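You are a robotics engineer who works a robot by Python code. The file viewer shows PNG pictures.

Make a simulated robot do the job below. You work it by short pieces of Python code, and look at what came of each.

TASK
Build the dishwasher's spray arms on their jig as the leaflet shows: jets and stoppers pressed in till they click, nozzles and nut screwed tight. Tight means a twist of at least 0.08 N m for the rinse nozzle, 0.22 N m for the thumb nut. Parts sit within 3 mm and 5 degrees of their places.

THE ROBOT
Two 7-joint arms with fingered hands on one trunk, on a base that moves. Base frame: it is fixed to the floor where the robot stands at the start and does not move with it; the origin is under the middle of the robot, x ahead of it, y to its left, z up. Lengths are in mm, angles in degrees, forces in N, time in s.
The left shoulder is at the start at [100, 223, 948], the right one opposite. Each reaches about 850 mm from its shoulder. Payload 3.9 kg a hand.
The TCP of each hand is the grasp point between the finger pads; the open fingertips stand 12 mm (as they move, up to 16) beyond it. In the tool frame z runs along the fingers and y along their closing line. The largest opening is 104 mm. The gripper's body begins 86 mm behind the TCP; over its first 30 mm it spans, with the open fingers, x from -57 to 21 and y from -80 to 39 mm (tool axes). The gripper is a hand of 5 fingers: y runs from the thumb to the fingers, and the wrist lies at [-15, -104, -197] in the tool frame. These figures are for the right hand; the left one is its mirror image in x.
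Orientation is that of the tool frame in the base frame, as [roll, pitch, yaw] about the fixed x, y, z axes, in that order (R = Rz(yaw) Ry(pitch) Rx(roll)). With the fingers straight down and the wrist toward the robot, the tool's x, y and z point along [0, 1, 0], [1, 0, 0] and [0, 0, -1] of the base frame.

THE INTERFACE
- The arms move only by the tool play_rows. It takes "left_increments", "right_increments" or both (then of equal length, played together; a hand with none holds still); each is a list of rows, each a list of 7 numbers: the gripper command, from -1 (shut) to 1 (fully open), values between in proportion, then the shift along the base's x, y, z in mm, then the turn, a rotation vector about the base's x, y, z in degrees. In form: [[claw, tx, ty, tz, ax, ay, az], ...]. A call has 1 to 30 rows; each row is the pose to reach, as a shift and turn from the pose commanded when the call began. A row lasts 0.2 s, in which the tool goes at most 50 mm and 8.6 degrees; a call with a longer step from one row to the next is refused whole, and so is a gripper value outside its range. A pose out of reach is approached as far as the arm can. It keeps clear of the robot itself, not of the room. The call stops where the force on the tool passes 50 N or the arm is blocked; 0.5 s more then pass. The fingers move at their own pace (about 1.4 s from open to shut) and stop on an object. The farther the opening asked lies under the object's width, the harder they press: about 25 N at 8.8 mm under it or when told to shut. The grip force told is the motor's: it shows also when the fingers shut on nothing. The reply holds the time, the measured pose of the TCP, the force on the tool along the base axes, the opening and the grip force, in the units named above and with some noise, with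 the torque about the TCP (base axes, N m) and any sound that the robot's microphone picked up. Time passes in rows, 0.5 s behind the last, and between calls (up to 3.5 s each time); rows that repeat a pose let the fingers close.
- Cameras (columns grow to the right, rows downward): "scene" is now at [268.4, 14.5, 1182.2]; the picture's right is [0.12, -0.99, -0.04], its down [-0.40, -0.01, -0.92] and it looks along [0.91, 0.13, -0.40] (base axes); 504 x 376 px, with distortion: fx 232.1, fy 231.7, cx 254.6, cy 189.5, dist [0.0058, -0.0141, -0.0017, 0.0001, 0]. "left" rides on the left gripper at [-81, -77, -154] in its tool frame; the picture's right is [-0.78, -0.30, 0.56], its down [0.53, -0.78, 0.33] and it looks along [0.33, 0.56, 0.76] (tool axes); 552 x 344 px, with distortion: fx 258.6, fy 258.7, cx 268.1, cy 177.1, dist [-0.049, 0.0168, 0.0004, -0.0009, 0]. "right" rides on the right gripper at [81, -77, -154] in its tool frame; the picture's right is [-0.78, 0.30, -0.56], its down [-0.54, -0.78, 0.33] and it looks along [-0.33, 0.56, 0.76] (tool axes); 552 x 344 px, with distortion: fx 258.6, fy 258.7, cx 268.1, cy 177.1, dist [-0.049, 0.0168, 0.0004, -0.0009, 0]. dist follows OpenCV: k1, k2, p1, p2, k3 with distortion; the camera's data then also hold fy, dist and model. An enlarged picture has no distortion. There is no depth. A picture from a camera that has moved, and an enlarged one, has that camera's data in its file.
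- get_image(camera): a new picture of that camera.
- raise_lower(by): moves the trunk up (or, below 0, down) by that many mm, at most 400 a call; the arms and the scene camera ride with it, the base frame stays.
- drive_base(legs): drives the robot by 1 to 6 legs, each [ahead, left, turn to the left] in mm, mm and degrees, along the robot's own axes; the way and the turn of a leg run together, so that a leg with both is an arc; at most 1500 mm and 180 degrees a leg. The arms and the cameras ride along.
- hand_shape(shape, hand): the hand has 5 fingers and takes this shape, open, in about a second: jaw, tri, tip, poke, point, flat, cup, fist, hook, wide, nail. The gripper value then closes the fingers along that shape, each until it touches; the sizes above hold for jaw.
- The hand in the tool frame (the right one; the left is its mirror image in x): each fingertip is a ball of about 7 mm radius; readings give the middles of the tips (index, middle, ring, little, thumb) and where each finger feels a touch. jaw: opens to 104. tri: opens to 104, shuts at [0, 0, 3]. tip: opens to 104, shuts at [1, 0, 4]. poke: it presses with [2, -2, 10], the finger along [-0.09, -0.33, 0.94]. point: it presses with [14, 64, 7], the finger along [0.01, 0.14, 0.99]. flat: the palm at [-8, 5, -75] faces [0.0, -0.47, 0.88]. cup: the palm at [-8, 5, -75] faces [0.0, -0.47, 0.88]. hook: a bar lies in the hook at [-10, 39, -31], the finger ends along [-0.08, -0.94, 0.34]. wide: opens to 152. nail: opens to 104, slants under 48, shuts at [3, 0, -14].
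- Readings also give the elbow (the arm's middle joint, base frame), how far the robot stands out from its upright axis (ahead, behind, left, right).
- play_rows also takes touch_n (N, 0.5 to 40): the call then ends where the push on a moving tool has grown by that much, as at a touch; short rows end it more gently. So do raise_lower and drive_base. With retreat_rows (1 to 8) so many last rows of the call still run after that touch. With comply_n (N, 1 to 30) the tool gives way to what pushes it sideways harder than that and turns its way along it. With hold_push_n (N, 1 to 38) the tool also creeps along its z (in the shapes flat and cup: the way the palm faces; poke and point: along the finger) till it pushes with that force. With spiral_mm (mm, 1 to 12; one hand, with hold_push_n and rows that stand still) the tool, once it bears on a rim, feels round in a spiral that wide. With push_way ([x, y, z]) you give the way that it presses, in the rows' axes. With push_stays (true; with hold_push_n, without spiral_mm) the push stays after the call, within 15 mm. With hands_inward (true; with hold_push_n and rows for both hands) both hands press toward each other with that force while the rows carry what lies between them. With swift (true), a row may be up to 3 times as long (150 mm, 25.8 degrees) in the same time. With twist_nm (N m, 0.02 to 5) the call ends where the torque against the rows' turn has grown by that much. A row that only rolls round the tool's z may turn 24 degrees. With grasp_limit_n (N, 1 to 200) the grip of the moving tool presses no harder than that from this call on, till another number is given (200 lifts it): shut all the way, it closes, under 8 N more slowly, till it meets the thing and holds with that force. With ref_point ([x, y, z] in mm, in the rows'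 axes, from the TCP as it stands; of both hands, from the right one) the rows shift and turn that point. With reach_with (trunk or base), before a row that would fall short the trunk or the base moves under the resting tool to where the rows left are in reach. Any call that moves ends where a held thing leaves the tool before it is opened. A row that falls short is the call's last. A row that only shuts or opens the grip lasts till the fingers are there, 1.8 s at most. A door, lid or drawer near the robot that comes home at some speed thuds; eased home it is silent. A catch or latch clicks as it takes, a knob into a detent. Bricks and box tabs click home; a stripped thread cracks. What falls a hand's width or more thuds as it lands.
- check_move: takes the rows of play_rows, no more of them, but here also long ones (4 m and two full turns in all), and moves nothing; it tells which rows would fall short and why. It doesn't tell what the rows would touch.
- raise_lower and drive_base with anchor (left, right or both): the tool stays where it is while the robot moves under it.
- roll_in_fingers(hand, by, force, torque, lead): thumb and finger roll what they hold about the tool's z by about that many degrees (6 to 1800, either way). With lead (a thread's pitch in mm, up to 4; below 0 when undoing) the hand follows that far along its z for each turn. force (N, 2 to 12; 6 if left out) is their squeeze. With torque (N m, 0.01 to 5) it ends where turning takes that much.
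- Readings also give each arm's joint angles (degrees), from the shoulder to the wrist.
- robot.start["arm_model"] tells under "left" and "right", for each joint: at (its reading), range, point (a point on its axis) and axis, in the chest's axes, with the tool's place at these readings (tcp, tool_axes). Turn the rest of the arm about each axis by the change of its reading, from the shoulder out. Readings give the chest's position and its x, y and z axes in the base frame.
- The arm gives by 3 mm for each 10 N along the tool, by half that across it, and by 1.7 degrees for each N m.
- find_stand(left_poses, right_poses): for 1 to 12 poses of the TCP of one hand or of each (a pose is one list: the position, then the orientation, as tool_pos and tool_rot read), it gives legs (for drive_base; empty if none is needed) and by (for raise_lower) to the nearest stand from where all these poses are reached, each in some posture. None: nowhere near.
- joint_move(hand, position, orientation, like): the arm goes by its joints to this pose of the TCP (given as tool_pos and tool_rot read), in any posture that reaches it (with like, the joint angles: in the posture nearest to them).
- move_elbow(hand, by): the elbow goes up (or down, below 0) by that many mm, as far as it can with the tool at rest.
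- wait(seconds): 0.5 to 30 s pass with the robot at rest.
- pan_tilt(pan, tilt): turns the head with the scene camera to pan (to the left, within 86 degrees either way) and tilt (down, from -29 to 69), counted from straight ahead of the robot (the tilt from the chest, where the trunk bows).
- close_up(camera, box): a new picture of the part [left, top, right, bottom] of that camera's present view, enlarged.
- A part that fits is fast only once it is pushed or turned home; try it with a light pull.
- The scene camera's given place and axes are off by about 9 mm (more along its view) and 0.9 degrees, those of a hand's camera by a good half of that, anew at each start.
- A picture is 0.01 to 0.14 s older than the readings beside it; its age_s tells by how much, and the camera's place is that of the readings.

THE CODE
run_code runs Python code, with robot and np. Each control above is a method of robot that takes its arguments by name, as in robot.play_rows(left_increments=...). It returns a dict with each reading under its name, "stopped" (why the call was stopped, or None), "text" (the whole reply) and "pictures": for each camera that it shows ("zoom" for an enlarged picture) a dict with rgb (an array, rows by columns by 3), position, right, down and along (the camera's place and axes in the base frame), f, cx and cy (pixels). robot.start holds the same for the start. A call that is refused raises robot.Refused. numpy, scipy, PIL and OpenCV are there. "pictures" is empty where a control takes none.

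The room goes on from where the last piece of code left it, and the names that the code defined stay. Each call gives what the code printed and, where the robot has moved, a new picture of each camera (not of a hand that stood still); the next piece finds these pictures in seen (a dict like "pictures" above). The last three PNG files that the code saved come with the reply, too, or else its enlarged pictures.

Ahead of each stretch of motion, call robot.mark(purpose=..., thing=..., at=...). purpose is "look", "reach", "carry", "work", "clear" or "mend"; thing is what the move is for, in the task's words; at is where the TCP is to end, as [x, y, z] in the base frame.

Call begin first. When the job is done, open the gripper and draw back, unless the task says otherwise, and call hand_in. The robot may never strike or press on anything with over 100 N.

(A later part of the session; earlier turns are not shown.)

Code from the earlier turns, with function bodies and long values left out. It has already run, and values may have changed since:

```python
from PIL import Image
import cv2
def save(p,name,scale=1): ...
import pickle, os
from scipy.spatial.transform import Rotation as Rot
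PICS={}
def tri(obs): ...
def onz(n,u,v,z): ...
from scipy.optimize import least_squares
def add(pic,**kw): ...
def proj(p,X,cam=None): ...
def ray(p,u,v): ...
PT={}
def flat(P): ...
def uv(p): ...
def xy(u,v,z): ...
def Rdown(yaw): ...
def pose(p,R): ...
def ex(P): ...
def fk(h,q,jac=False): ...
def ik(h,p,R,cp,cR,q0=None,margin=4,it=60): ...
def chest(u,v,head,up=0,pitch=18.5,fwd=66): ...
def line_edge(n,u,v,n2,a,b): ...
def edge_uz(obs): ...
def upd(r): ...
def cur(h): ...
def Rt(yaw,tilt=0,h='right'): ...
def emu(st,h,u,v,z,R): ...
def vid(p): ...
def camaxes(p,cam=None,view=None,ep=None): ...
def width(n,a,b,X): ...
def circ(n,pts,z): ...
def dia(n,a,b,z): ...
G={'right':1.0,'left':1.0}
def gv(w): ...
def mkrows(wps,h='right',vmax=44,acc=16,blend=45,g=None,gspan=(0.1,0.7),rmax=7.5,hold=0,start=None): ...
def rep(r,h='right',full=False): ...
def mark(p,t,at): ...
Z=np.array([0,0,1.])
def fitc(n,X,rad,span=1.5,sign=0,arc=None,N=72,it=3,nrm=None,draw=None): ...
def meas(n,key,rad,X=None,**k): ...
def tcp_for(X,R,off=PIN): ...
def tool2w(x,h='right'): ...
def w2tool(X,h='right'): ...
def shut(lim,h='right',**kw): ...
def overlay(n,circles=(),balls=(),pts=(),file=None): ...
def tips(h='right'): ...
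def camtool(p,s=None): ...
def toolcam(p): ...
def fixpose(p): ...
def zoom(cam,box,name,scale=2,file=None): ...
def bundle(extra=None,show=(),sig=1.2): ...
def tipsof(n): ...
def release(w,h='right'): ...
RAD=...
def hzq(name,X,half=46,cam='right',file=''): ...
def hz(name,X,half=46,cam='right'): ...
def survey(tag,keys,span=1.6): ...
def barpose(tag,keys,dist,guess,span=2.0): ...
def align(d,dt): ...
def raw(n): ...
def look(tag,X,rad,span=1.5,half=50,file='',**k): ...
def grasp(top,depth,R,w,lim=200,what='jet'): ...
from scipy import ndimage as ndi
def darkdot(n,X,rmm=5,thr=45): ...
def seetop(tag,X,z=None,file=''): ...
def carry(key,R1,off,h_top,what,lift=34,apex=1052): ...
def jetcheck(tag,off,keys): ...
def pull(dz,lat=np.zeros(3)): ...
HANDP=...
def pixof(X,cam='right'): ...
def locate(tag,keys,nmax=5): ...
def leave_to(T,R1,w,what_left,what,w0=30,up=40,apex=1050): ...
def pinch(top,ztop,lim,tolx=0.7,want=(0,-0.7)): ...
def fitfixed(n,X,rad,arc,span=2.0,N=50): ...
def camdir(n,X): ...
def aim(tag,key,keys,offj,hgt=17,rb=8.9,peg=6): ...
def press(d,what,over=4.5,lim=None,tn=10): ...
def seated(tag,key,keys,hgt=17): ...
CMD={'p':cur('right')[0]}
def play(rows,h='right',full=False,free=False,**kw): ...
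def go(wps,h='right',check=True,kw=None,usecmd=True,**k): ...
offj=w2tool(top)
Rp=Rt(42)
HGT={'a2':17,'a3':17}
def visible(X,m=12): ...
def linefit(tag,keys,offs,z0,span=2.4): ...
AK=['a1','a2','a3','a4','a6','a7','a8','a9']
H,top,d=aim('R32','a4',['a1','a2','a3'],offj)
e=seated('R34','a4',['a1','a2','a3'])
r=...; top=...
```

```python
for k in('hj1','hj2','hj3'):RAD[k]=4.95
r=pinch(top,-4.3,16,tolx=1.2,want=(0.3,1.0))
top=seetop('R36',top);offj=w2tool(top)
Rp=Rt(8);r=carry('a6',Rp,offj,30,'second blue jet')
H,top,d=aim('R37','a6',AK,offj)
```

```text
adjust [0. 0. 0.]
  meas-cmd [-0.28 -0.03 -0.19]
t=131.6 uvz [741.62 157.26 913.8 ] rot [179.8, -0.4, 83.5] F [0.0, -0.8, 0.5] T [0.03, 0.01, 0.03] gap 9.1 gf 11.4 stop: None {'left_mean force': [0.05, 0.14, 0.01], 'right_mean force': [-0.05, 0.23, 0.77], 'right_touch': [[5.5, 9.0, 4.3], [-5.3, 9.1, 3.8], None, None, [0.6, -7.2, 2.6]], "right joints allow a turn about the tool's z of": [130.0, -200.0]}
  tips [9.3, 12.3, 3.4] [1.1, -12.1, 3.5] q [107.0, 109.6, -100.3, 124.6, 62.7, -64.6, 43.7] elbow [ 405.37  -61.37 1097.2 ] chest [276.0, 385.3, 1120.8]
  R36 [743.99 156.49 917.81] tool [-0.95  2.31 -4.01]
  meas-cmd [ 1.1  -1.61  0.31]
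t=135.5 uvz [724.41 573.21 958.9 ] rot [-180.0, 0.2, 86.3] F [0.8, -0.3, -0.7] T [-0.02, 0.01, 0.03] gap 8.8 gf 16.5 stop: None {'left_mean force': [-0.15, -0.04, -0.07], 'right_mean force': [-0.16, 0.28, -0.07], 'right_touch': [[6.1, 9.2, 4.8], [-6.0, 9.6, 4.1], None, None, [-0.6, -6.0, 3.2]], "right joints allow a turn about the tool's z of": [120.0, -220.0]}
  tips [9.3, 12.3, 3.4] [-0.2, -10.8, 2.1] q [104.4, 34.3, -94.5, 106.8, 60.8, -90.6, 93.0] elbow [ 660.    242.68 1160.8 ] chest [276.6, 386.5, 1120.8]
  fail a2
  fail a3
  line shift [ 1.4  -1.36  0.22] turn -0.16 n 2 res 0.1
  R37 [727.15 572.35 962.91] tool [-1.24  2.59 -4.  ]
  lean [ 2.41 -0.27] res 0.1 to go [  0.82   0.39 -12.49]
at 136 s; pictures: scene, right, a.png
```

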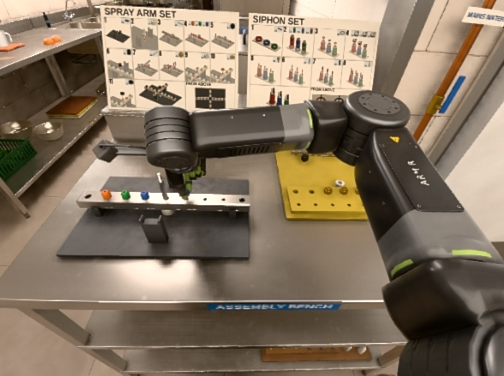

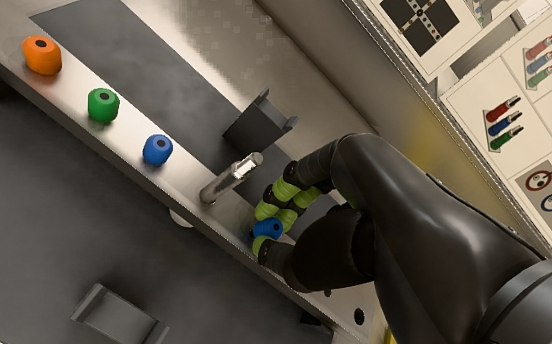

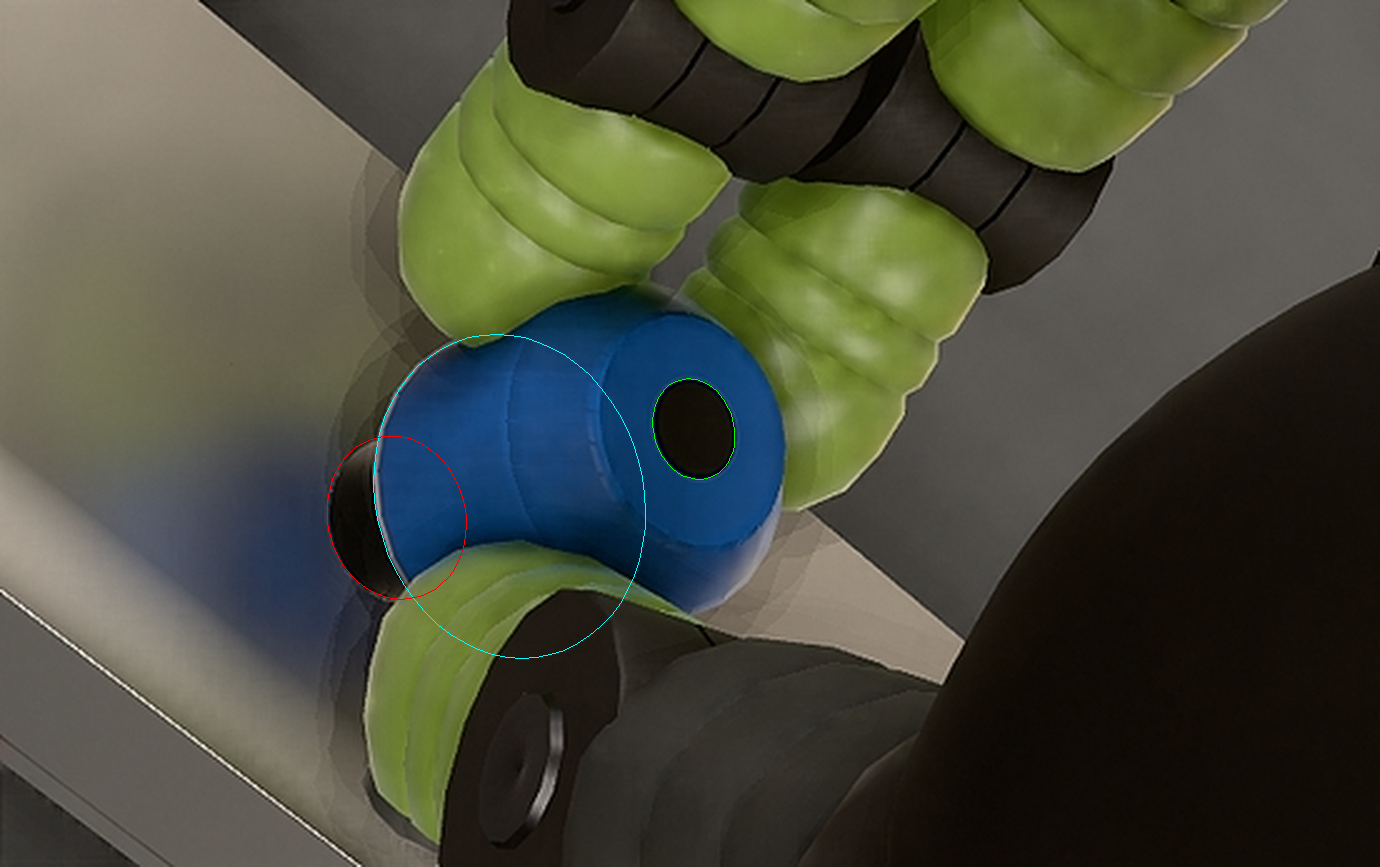

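```python
def darkdot(n,X,rmm=5):
    p=PICS[n];s=p['scale'];img=np.asarray(p['rgb'],float);c=(proj(p,X)+0.5)/s-0.5;pxmm=p['f']/((X-p['position'])@p['along'])
    m=img.max(2);yy,xx=np.mgrid[:m.shape[0],:m.shape[1]];near=np.hypot(xx-c[0],yy-c[1])<rmm*pxmm
    t=(np.percentile(m[near],2)+np.percentile(m[near],75))/2
    lab,N=ndi.label(m<t);best=None
    for i in np.unique(lab[near]):
        if i==0:continue
        a=lab==i;A=a.sum()/pxmm**2
        if 0.8<A<40:
            q=np.array([xx[a].mean(),yy[a].mean()]);sc=np.linalg.norm(q-c)/pxmm-A*0.3
            if best is None or sc<best[0]:best=(sc,q)
    return (best[1]+0.5)*s-0.5
def seat_jet(tag,key,d,what):
    assert np.linalg.norm(d[:2])<5
    r=press(d,what);ok=r.get('heard')=='snap';e=seated(tag,key,[k for k in AK if k!=key])
    assert ok and e<0.8,'not seated'
    mark('work',what+', light pull',cur('right')[0]+Z*2)
    r=pull(7);e=seated(tag+'p',key,[k for k in AK if k!=key]);assert e<0.8;HGT[key]=17
def fetch_jet(tag,j,Rj,left,what):
    leave_to(tcp_for(PT[j]-Z*8.2,Rj,[0.3,0.8,4]),Rj,32,left,what,w0=26)
    t=locate(tag,['h2','hj2','hj3','h1','n1','hj1']);return seetop(tag,PT[j]+t)
seat_jet('R38','a6',d,'second blue jet')
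Rj=Rt(-3);top=fetch_jet('R39','j6',Rj,'second blue jet','second green jet')
```

```text
meas-cmd [-1.07  0.69  4.54]
t=137.7 uvz [723.61 575.09 946.3 ] rot [179.9, 0.3, 86.2] F [-0.6, -1.1, 7.4] T [0.01, 0.09, -0.02] gap 9.6 gf 15.9 stop: None {'right_touch': [[5.7, 7.8, 3.1], [-6.1, 8.7, 6.2], None, None, [1.3, -9.8, 6.1]], "right joints allow a turn about the tool's z of": [110.0, -220.0], 'heard': 'snap'}
  tips [8.5, 10.8, 3.0] [-0.7, -12.9, 3.2] q [103.1, 34.0, -96.1, 106.7, 59.2, -89.2, 94.2] elbow [ 659.31  245.5  1157.9 ] chest [276.5, 386.2, 1122.8]
  line shift [-0.23  0.01  0.54] turn -0.19 n 4 res 1.4
  top vs seat [ 0.16 -0.39]
  meas-cmd [ 0.62  0.93 -2.16]
t=138.6 uvz [725.3  575.34 946.6 ] rot [-179.8, 0.5, 86.2] F [0.3, 0.1, -2.2] T [0.0, -0.03, 0.03] gap 9.5 gf 16.3 stop: None {'left_mean force': [-0.12, 0.22, 0.01], 'right_mean force': [0.04, -0.59, -3.0], 'right_touch': [[5.9, 7.9, 2.1], [-6.9, 9.2, 6.2], None, None, [-0.2, -8.3, 3.9]], "right joints allow a turn about the tool's z of": [110.0, -220.0]}
  line shift [1.49 0.17 0.64] turn -0.23 n 4 res 0.5
  top vs seat [ 0.19 -0.13]
  meas-cmd [-0.04  0.18 -0.66]
t=140.2 uvz [724.64 574.59 948.1 ] rot [-179.8, 0.5, 86.2] F [0.2, 0.4, -0.3] T [0.0, -0.04, 0.0] gap 25.5 gf 0.0 stop: None {'left_mean force': [-0.06, -0.19, -0.15], 'right_mean force': [0.12, -0.17, -1.11], "right joints allow a turn about the tool's z of": [110.0, -220.0]}
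  meas-cmd [-0.58 -0.27  1.1 ]
t=144.8 uvz [741.39  67.14 915.3 ] rot [180.0, -0.3, 75.2] F [1.0, -0.3, 0.1] T [0.0, -0.03, -0.03] gap 31.0 gf 0.1 stop: None {'left_mean force': [0.03, -0.11, -0.12], 'right_mean force': [0.12, 0.22, -0.27], "right joints allow a turn about the tool's z of": [90.0, -190.0]}
  tips [9.5, 22.9, 4.5] [0.0, -23.1, 3.1] q [111.6, 118.1, -100.5, 117.5, 65.1, -65.8, 34.6] elbow [ 364.85  -67.92 1074.9 ] chest [276.2, 385.7, 1122.0]
  locate [ 0.33 -0.35  1.18] ['h2', 'hj3', 'n1'] res 0.4
  R39 [743.15  66.97 919.58] tool [-0.05  1.77 -4.28]
at 145 s; pictures: scene, right, b.png
```

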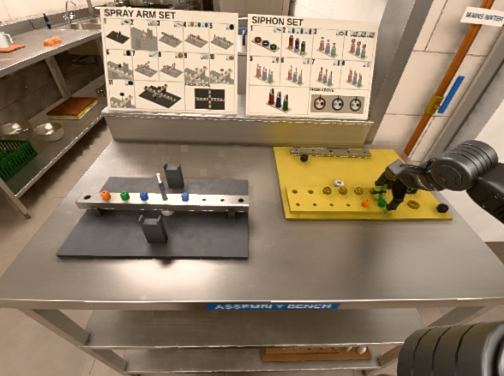

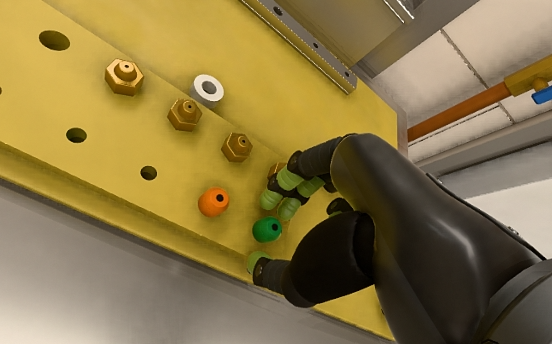

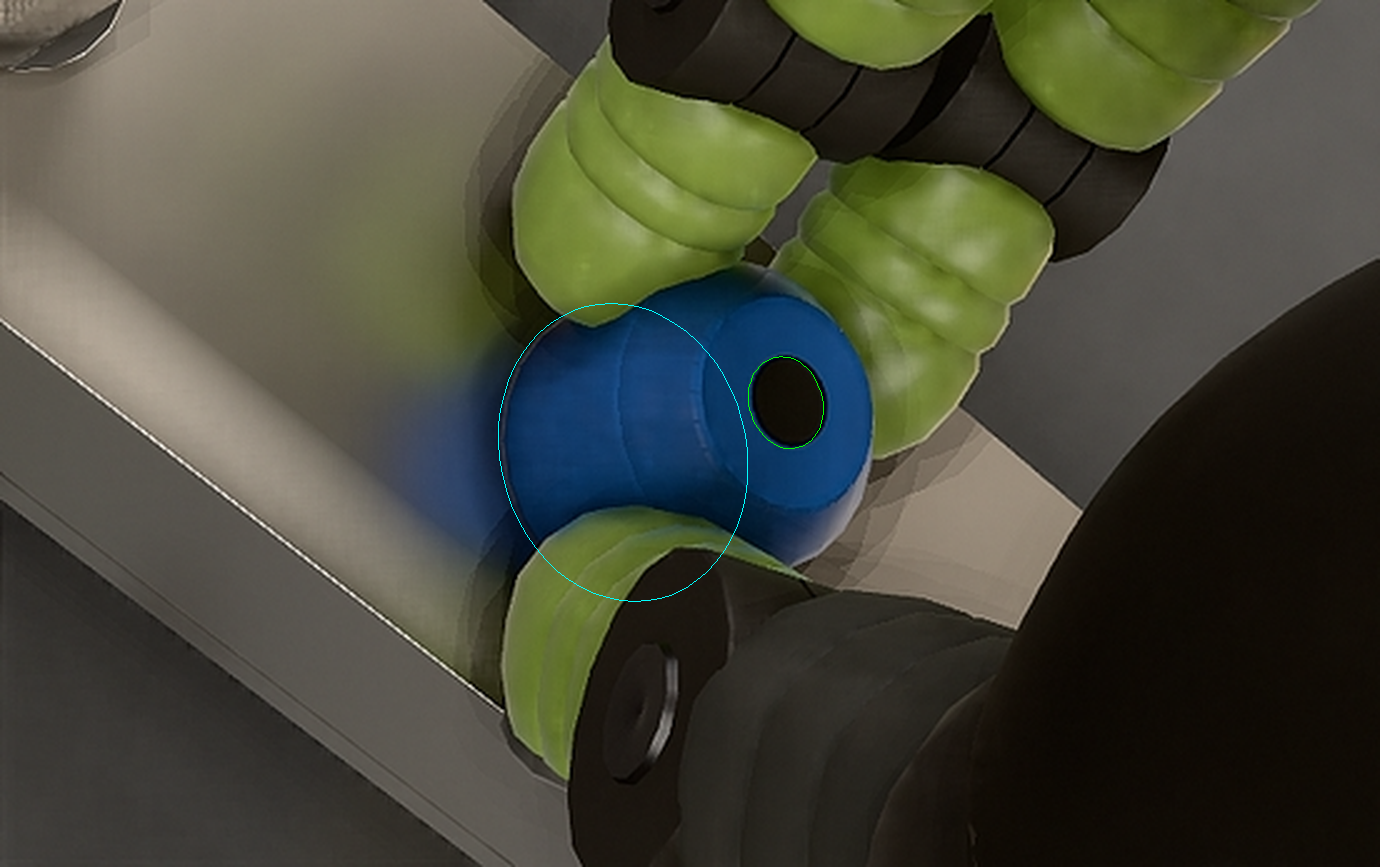

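```python
hz('R39n',PT['n2']-Z*8,75)
def do_jet(tag,top,key,Rp,what):
    pinch(top,-4.3,16,tolx=1.2,want=(0.3,1.0))
    top=seetop(tag+'g',top);offj=w2tool(top);assert abs(offj[0])<3
    carry(key,Rp,offj,30,what)
    H,top,d=aim(tag+'a',key,[k for k in AK if k!=key],offj)
    seat_jet(tag+'s',key,d,what)
do_jet('R40',top,'a7',Rt(8),'second green jet')
Rj=Rt(0);top=fetch_jet('R41','j5',Rj,'second green jet','second orange jet')
hz('R41n',PT['n2']-Z*8,75);
```

```text
adjust [0. 0. 0.]
  meas-cmd [-0.41 -0.06  0.85]
t=146.2 uvz [741.27  67.22 915.6 ] rot [-180.0, -0.3, 75.3] F [0.3, 0.7, 0.6] T [0.0, -0.01, 0.0] gap 10.2 gf 15.5 stop: None {'left_mean force': [0.24, 0.02, 0.11], 'right_mean force': [0.18, -0.03, 0.34], 'right_touch': [[5.4, 8.2, 4.6], [-6.0, 9.1, 3.9], None, None, [-0.7, -6.8, 3.4]], "right joints allow a turn about the tool's z of": [90.0, -190.0]}
  tips [8.6, 11.3, 4.0] [0.5, -12.4, 3.5] q [111.6, 118.1, -100.5, 117.4, 65.2, -65.9, 34.6] elbow [ 364.85  -67.92 1074.9 ] chest [276.2, 385.7, 1122.0]
  R40g [742.23  66.11 919.58] tool [-1.03  1.02 -3.98]
  meas-cmd [ 0.5   1.   -0.82]
t=150.3 uvz [724.55 532.09 957.8 ] rot [-179.9, 0.0, 86.3] F [-0.7, 0.4, -0.4] T [-0.03, 0.02, -0.03] gap 10.2 gf 15.8 stop: None {'left_mean force': [0.07, -0.12, -0.18], 'right_mean force': [-0.07, -0.03, -0.35], 'right_touch': [[6.3, 9.2, 4.4], [-5.6, 9.2, 3.7], None, None, [0.2, -6.2, 3.6]], "right joints allow a turn about the tool's z of": [120.0, -230.0]}
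  tips [8.6, 11.3, 4.0] [-0.9, -10.8, 2.7] q [105.6, 41.7, -95.6, 113.5, 60.7, -89.8, 92.6] elbow [ 657.49  202.54 1165.4 ] chest [277.1, 387.3, 1120.1]
  line shift [ 0.04 -0.37  1.11] turn -0.02 n 3 res 0.4
  R40a [727.58 531.56 961.78] tool [-0.94  2.91 -3.99]
  lean [ 2.43 -0.01] res 0.07 to go [ -1.38  -1.73 -10.47]
  meas-cmd [ 0.08 -0.14  3.56]
t=152.4 uvz [723.   529.72 946.8 ] rot [-179.9, -0.1, 86.3] F [0.5, 1.5, 7.3] T [0.0, 0.15, 0.02] gap 9.2 gf 16.0 stop: None {'right_touch': [[5.3, 8.2, 2.9], [-6.8, 9.1, 5.5], None, None, [0.3, -11.5, 7.3]], "right joints allow a turn about the tool's z of": [100.0, -230.0], 'heard': 'snap'}
  tips [8.6, 12.0, 3.6] [-0.8, -11.7, 3.3] q [104.1, 42.1, -96.1, 114.1, 59.1, -89.1, 93.4] elbow [ 656.48  197.53 1155.6 ] chest [277.0, 388.1, 1120.0]
  line shift [-0.26 -1.73  1.55] turn -0.07 n 3 res 0.5
  top vs seat [-0.08  0.11]
  meas-cmd [ 0.44  1.06 -1.44]
t=153.3 uvz [723.37 530.92 948.8 ] rot [-179.9, 0.0, 86.2] F [1.6, 1.2, -3.6] T [0.03, 0.02, 0.0] gap 8.7 gf 15.9 stop: None {'left_mean force': [-0.38, -0.25, -0.1], 'right_mean force': [1.7, 1.83, -3.19], 'right_touch': [[5.1, 9.6, 3.0], [-6.3, 9.3, 5.9], None, None, [-1.0, -6.9, 4.2]], "right joints allow a turn about the tool's z of": [120.0, -230.0]}
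  line shift [ 0.48 -0.36  2.55] turn -0.02 n 3 res 0.6
  top vs seat [-0.04 -0.24]
  meas-cmd [ 0.37 -0.08  0.26]
t=154.9 uvz [723.29 529.78 950.5 ] rot [-179.9, 0.0, 86.3] F [0.5, -0.7, 0.1] T [-0.03, -0.01, -0.01] gap 26.5 gf 0.0 stop: None {'left_mean force': [-0.22, 0.06, -0.08], 'right_mean force': [0.58, 0.5, -0.96], "right joints allow a turn about the tool's z of": [120.0, -230.0]}
  meas-cmd [ 0.   -0.21  0.15]
t=159.1 uvz [741.89 112.07 914.4 ] rot [179.9, 0.2, 78.3] F [0.7, 0.1, 0.2] T [-0.01, 0.05, 0.01] gap 32.8 gf 0.1 stop: None {'left_mean force': [-0.17, -0.05, -0.12], 'right_mean force': [0.14, 0.26, 0.03], "right joints allow a turn about the tool's z of": [130.0, -200.0]}
  tips [9.0, 23.4, 4.1] [-0.3, -24.0, 3.4] q [109.3, 114.2, -100.0, 122.0, 63.3, -66.3, 40.5] elbow [ 384.39  -64.59 1085.  ] chest [276.4, 385.5, 1118.4]
  locate [ 0.39 -0.33  0.42] ['h2', 'hj2', 'hj3', 'h1', 'n1'] res 0.7
  R41 [743.5  112.29 918.86] tool [ 0.2   1.62 -4.46]
at 159 s; pictures: scene, right, a.png, b.png, R41n.png
```

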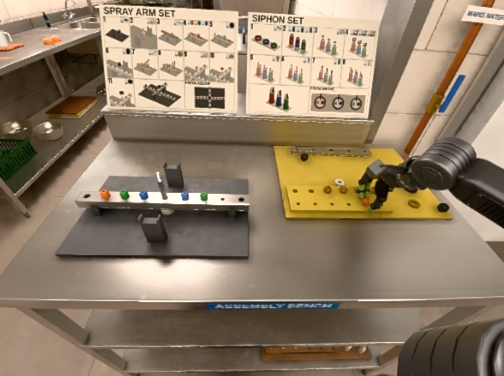

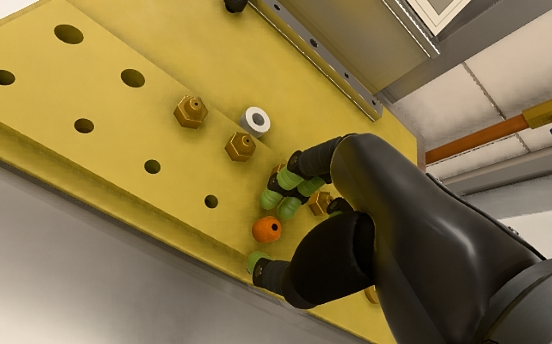

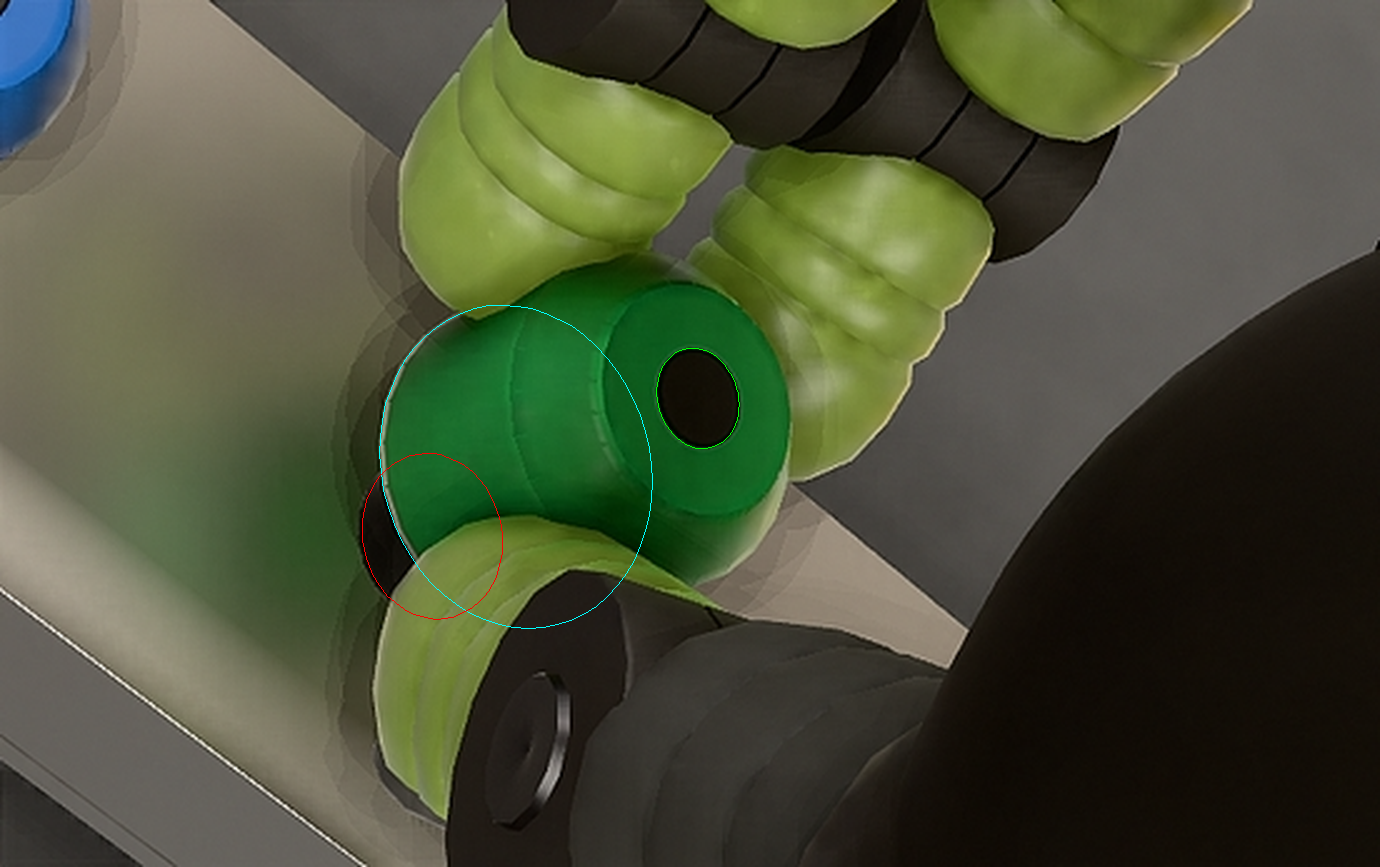

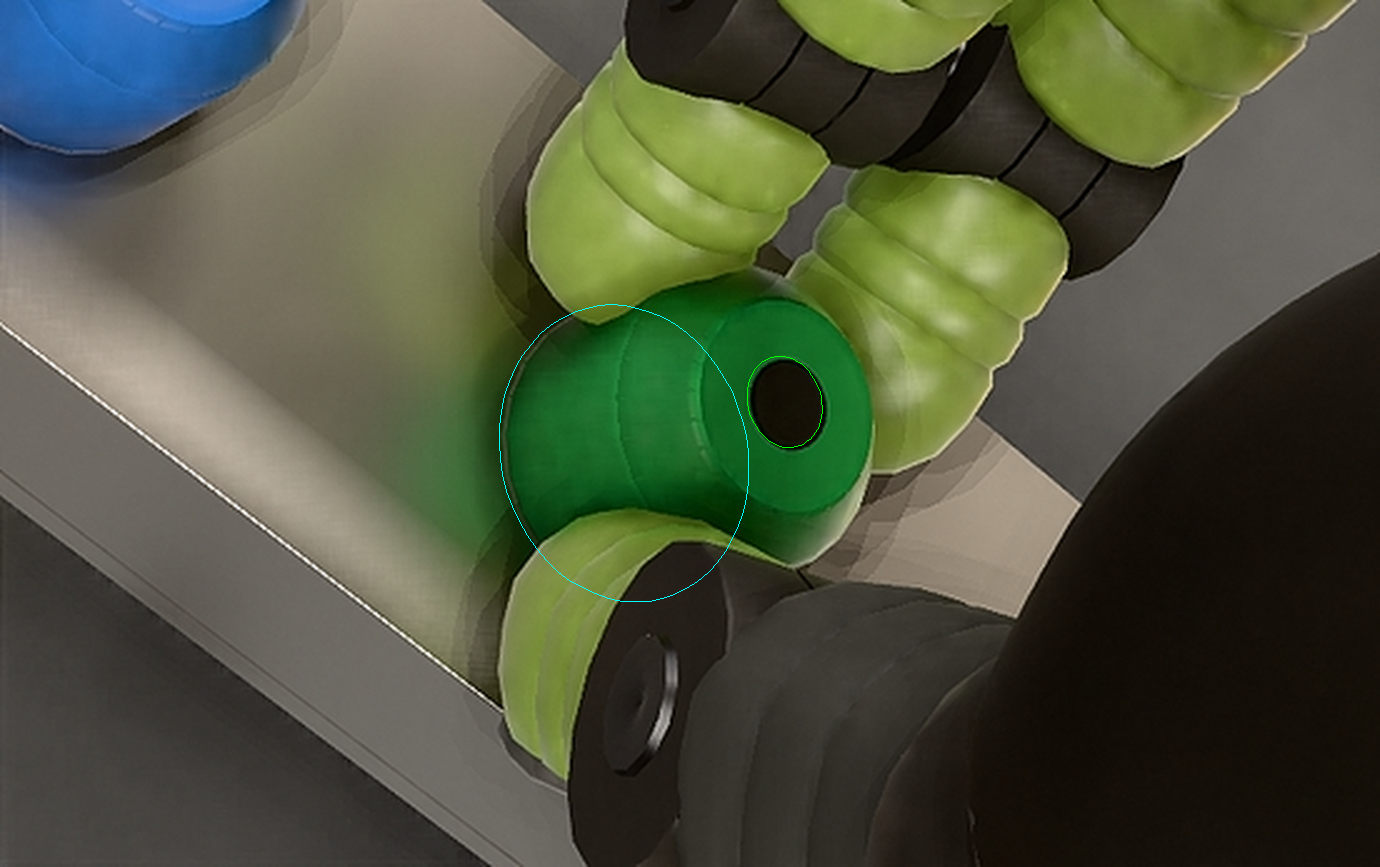

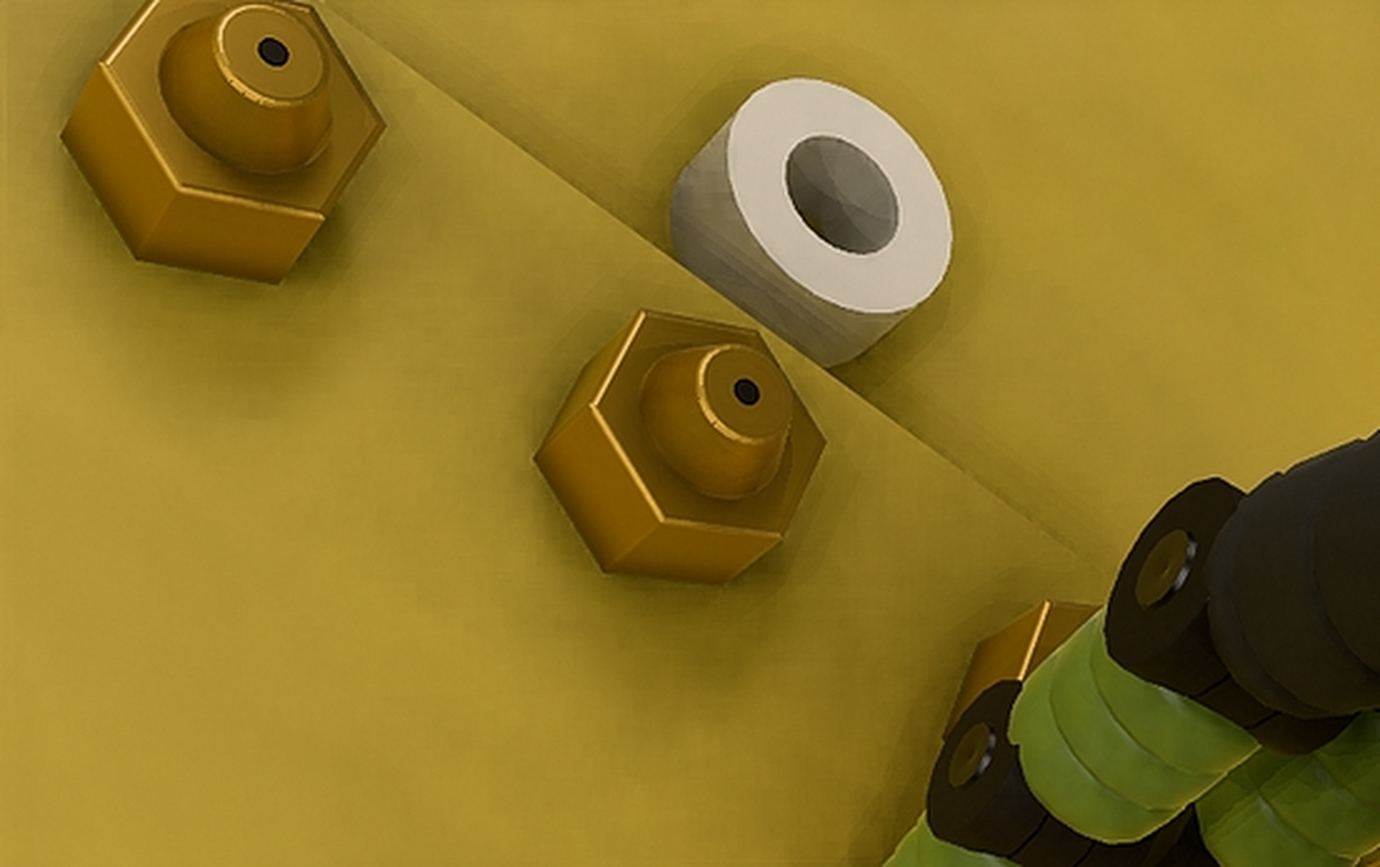

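```python
do_jet('R42',top,'a8',Rt(8),'second orange jet')
s2=PT['s2'];s1=PT['s1'];print(uv(s1),uv(s2))
overlay('S0b',circles=[(s2,9,'lime'),(s2-Z*4,12,'blue'),(s2-Z*14,12,'cyan'),(s2*[1,1,0]+Z*889.4,6.8,'red')],file='c.png')
overlay('S0a',circles=[(s1,9,'lime'),(s1-Z*4,12,'blue'),(s1-Z*14,12,'cyan'),(s1*[1,1,0]+Z*889.4,6.8,'red')],file='d.png')
A=Image.open('c.png').crop((940,580,1200,800)).resize((780,660));Bm=Image.open('d.png').crop((630,70,890,290)).resize((780,660));W=Image.new('RGB',(1560,660));W.paste(A,(0,0));W.paste(Bm,(780,0));W.save('e.png');os.remove('c.png');os.remove('d.png')
```

```text
adjust [0. 0. 0.]
  meas-cmd [ 0.   -0.11 -0.02]
t=160.9 uvz [741.89 112.07 914.3 ] rot [179.9, 0.1, 78.3] F [-0.8, -0.4, 0.0] T [0.03, -0.01, -0.01] gap 12.1 gf 12.6 stop: None {'left_mean force': [0.14, -0.23, -0.12], 'right_mean force': [0.33, 0.03, -0.04], 'right_touch': [[5.9, 8.2, 3.9], [-5.7, 7.8, 2.7], None, None, [-0.2, -7.7, 1.4]], "right joints allow a turn about the tool's z of": [130.0, -200.0]}
  tips [8.1, 12.2, 3.5] [0.0, -12.8, 1.7] q [109.3, 114.2, -100.0, 122.0, 63.3, -66.3, 40.6] elbow [ 384.39  -64.59 1085.  ] chest [276.4, 385.5, 1118.4]
  R42g [742.94 111.41 918.86] tool [-0.67  1.06 -4.56]
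  meas-cmd [ 1.12  0.44 -1.24]
t=164.7 uvz [724.66 487.17 956.8 ] rot [-180.0, 0.1, 86.4] F [-0.8, -0.4, -0.2] T [-0.02, 0.02, 0.01] gap 11.0 gf 15.9 stop: None {'left_mean force': [-0.11, -0.07, -0.08], 'right_mean force': [0.06, 0.09, -0.12], 'right_touch': [[6.7, 8.4, 3.9], [-6.4, 8.8, 4.1], None, None, [-2.0, -7.2, 2.2]], "right joints allow a turn about the tool's z of": [100.0, -230.0]}
  tips [8.1, 12.2, 3.5] [0.2, -12.0, 2.3] q [106.2, 50.2, -96.3, 119.7, 60.4, -88.5, 90.6] elbow [ 641.63  152.38 1162.1 ] chest [278.5, 387.1, 1121.1]
  line shift [ 0.5  -0.35  0.44] turn -0.05 n 3 res 0.2
  R42a [726.47 486.61 961.36] tool [-0.83  1.71 -4.56]
  lean [1.28 0.55] res 0.03 to go [ -0.9   -0.52 -10.72]
  meas-cmd [-0.28 -0.23  3.  ]
t=166.6 uvz [722.92 486.2  945.2 ] rot [179.9, 0.0, 86.4] F [2.1, -0.9, 5.3] T [0.02, -0.09, -0.03] gap 10.4 gf 16.4 stop: None {'right_touch': [[5.8, 9.3, 6.3], [-5.8, 8.9, 5.6], None, None, [-0.9, -7.4, 1.7]], "right joints allow a turn about the tool's z of": [100.0, -240.0], 'heard': 'snap'}
  tips [8.9, 10.9, 4.0] [-0.7, -12.1, 2.2] q [104.8, 50.3, -96.9, 120.3, 58.5, -87.9, 91.6] elbow [ 641.1   151.97 1155.9 ] chest [278.1, 387.1, 1121.2]
  line shift [ 0.1  -0.77 -0.42] turn -0.07 n 3 res 0.2
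  top vs seat [ 0.29 -0.03]
  meas-cmd [-0.45 -0.88 -1.6 ]
t=167.5 uvz [722.75 485.55 947.6 ] rot [179.9, 0.1, 86.4] F [3.4, 1.4, -3.4] T [0.0, -0.08, -0.01] gap 10.6 gf 15.8 stop: None {'left_mean force': [0.34, -0.05, -0.3], 'right_mean force': [2.11, 0.75, -3.53], 'right_touch': [[6.1, 7.7, 3.8], [-5.3, 8.6, 5.3], None, None, [-0.9, -7.7, 2.5]], "right joints allow a turn about the tool's z of": [100.0, -230.0]}
  line shift [-0.09 -1.23  1.  ] turn 0.11 n 3 res 0.6
  top vs seat [ 0.05 -0.33]
[958.71 235.37 911.43] [729.73 -97.73 912.72]
at 168 s; pictures: scene, right, a.png, b.png, e.png
```

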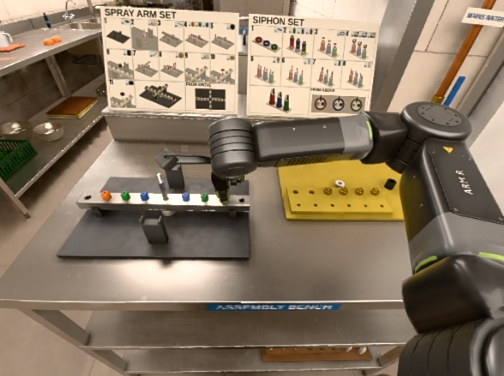

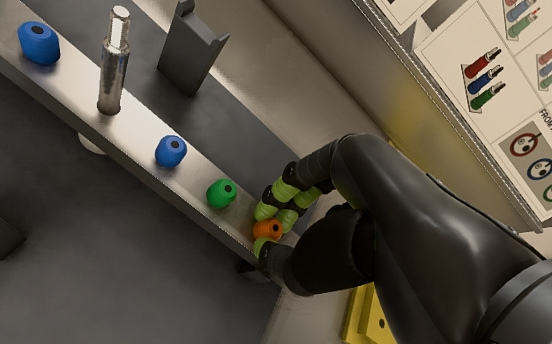

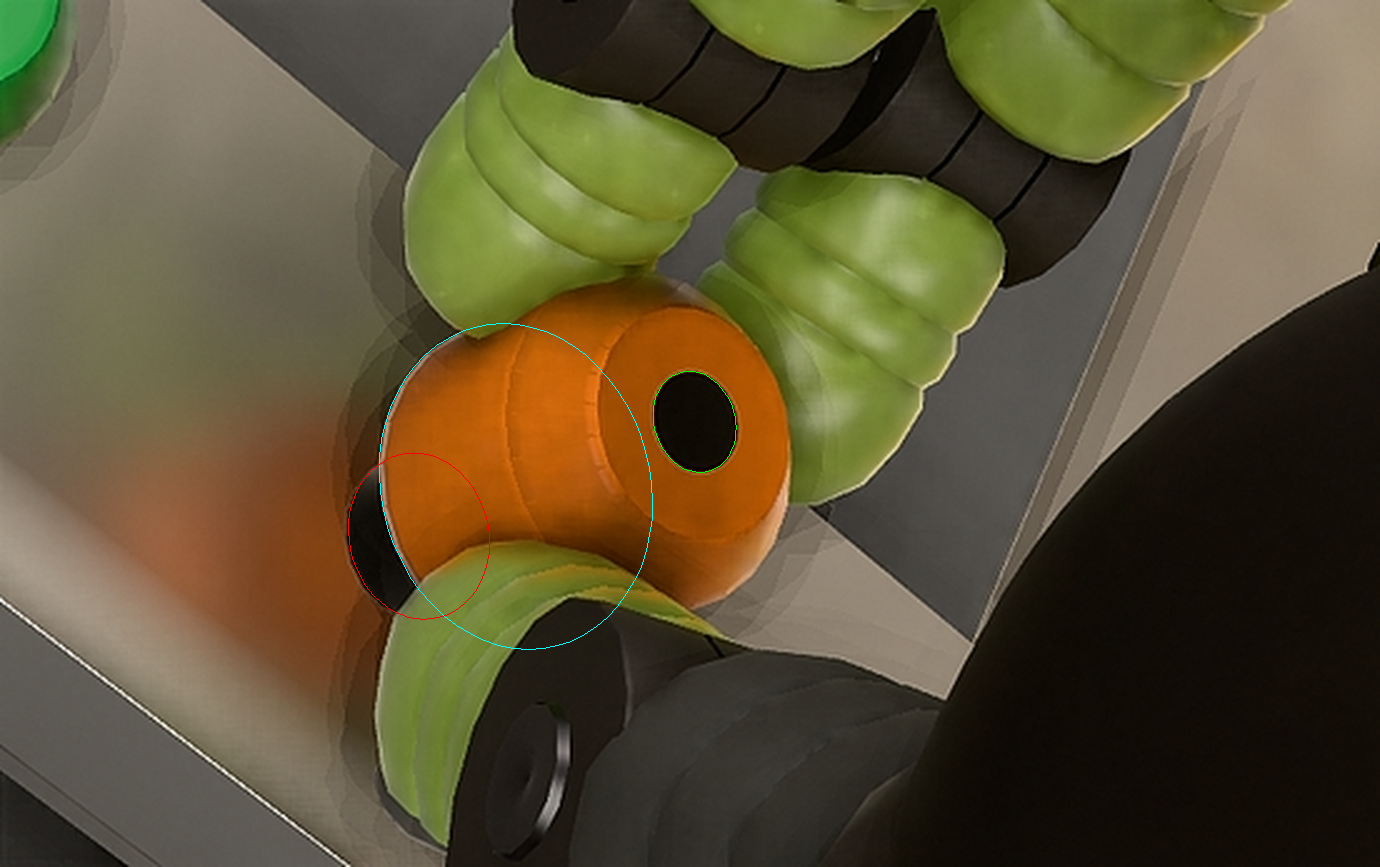

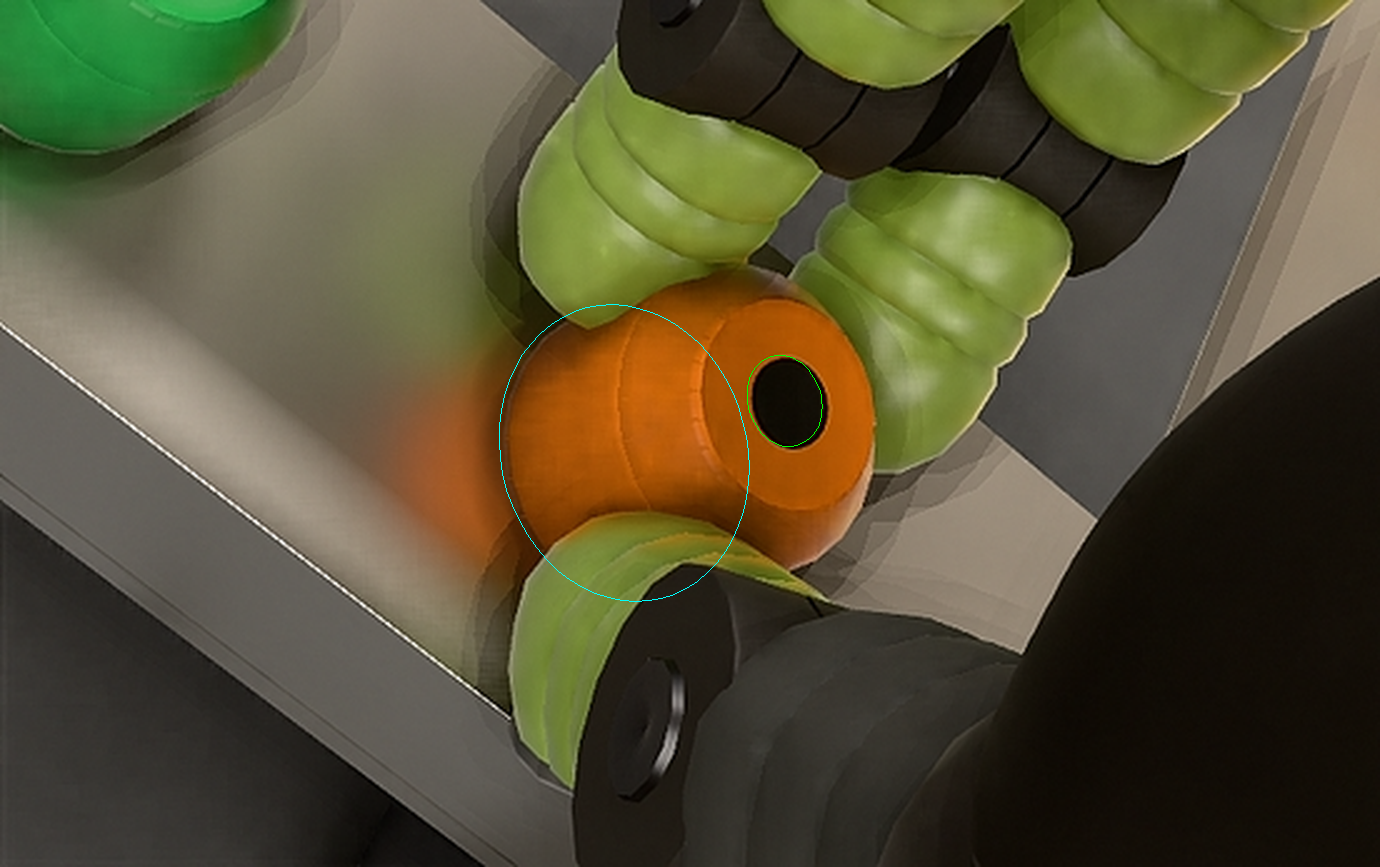

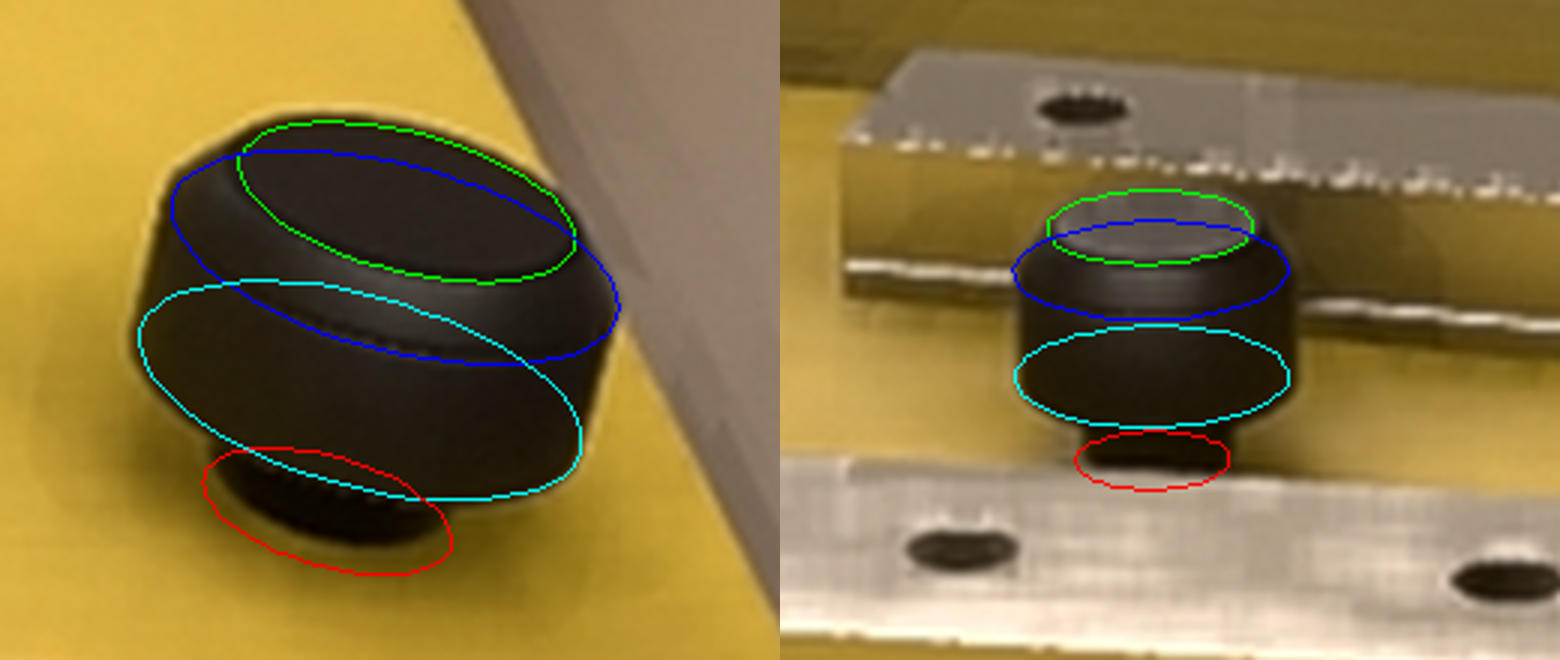

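```python
Rs=Rt(-60);T=tcp_for(PT['s1'],Rs,[-0.6,1.3,-2.0])
p,R=cur('right')
mark('clear','second orange jet',p+Z*40);release(26);mark('reach','stopper',T)
r=go([(p+Z*55,R,25),(T+Z*70,Rs,36),(T,Rs)],g=gv(39),gspan=(0.3,0.6),hold=2,acc=12)
t=locate('R43',['r1','r2','r3','h1','h2','ub','n1'])
top=look('R43',PT['s1']+t,9.0,span=1.5);print(w2tool(top))
overlay('R43',circles=[(top,9,'lime'),(top-Z*4,12.5,'blue'),(top-Z*14,12.5,'cyan')],balls=tips(),file='a.png')
```

```text
meas-cmd [-1.24  0.49 -1.8 ]
t=170.3 uvz [721.96 486.92 947.4 ] rot [179.9, 0.1, 86.4] F [-1.2, 0.0, -1.0] T [-0.02, 0.01, -0.02] gap 26.9 gf 0.0 stop: None {'left_mean force': [0.2, 0.09, 0.12], 'right_mean force': [0.45, 0.29, -0.41], "right joints allow a turn about the tool's z of": [100.0, -240.0]}
  meas-cmd [ 0.16  1.28 -0.23]
t=174.2 uvz [958.74 238.07 909.2 ] rot [180.0, -0.1, 18.1] F [0.3, -0.4, 0.0] T [0.01, 0.0, 0.03] gap 38.3 gf 0.1 stop: None {'left_mean force': [0.19, -0.06, -0.08], 'right_mean force': [-0.02, 0.14, -0.21], "right joints allow a turn about the tool's z of": [30.0, -130.0]}
  tips [10.1, 26.1, 3.8] [0.1, -27.5, 3.1] q [98.4, 51.5, -99.3, 61.6, 58.5, -91.3, 99.8] elbow [ 646.14  146.88 1132.3 ] chest [277.1, 386.5, 1123.6]
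  locate [0.1  1.52 0.28] ['r1', 'r2'] res 0.6
  R43 [957.94 235.91 911.72] d [-0.87 -0.98] dia 19.52 res 0.04
[-1.76  1.48 -2.52]
at 174 s; pictures: scene, right, a.png
```

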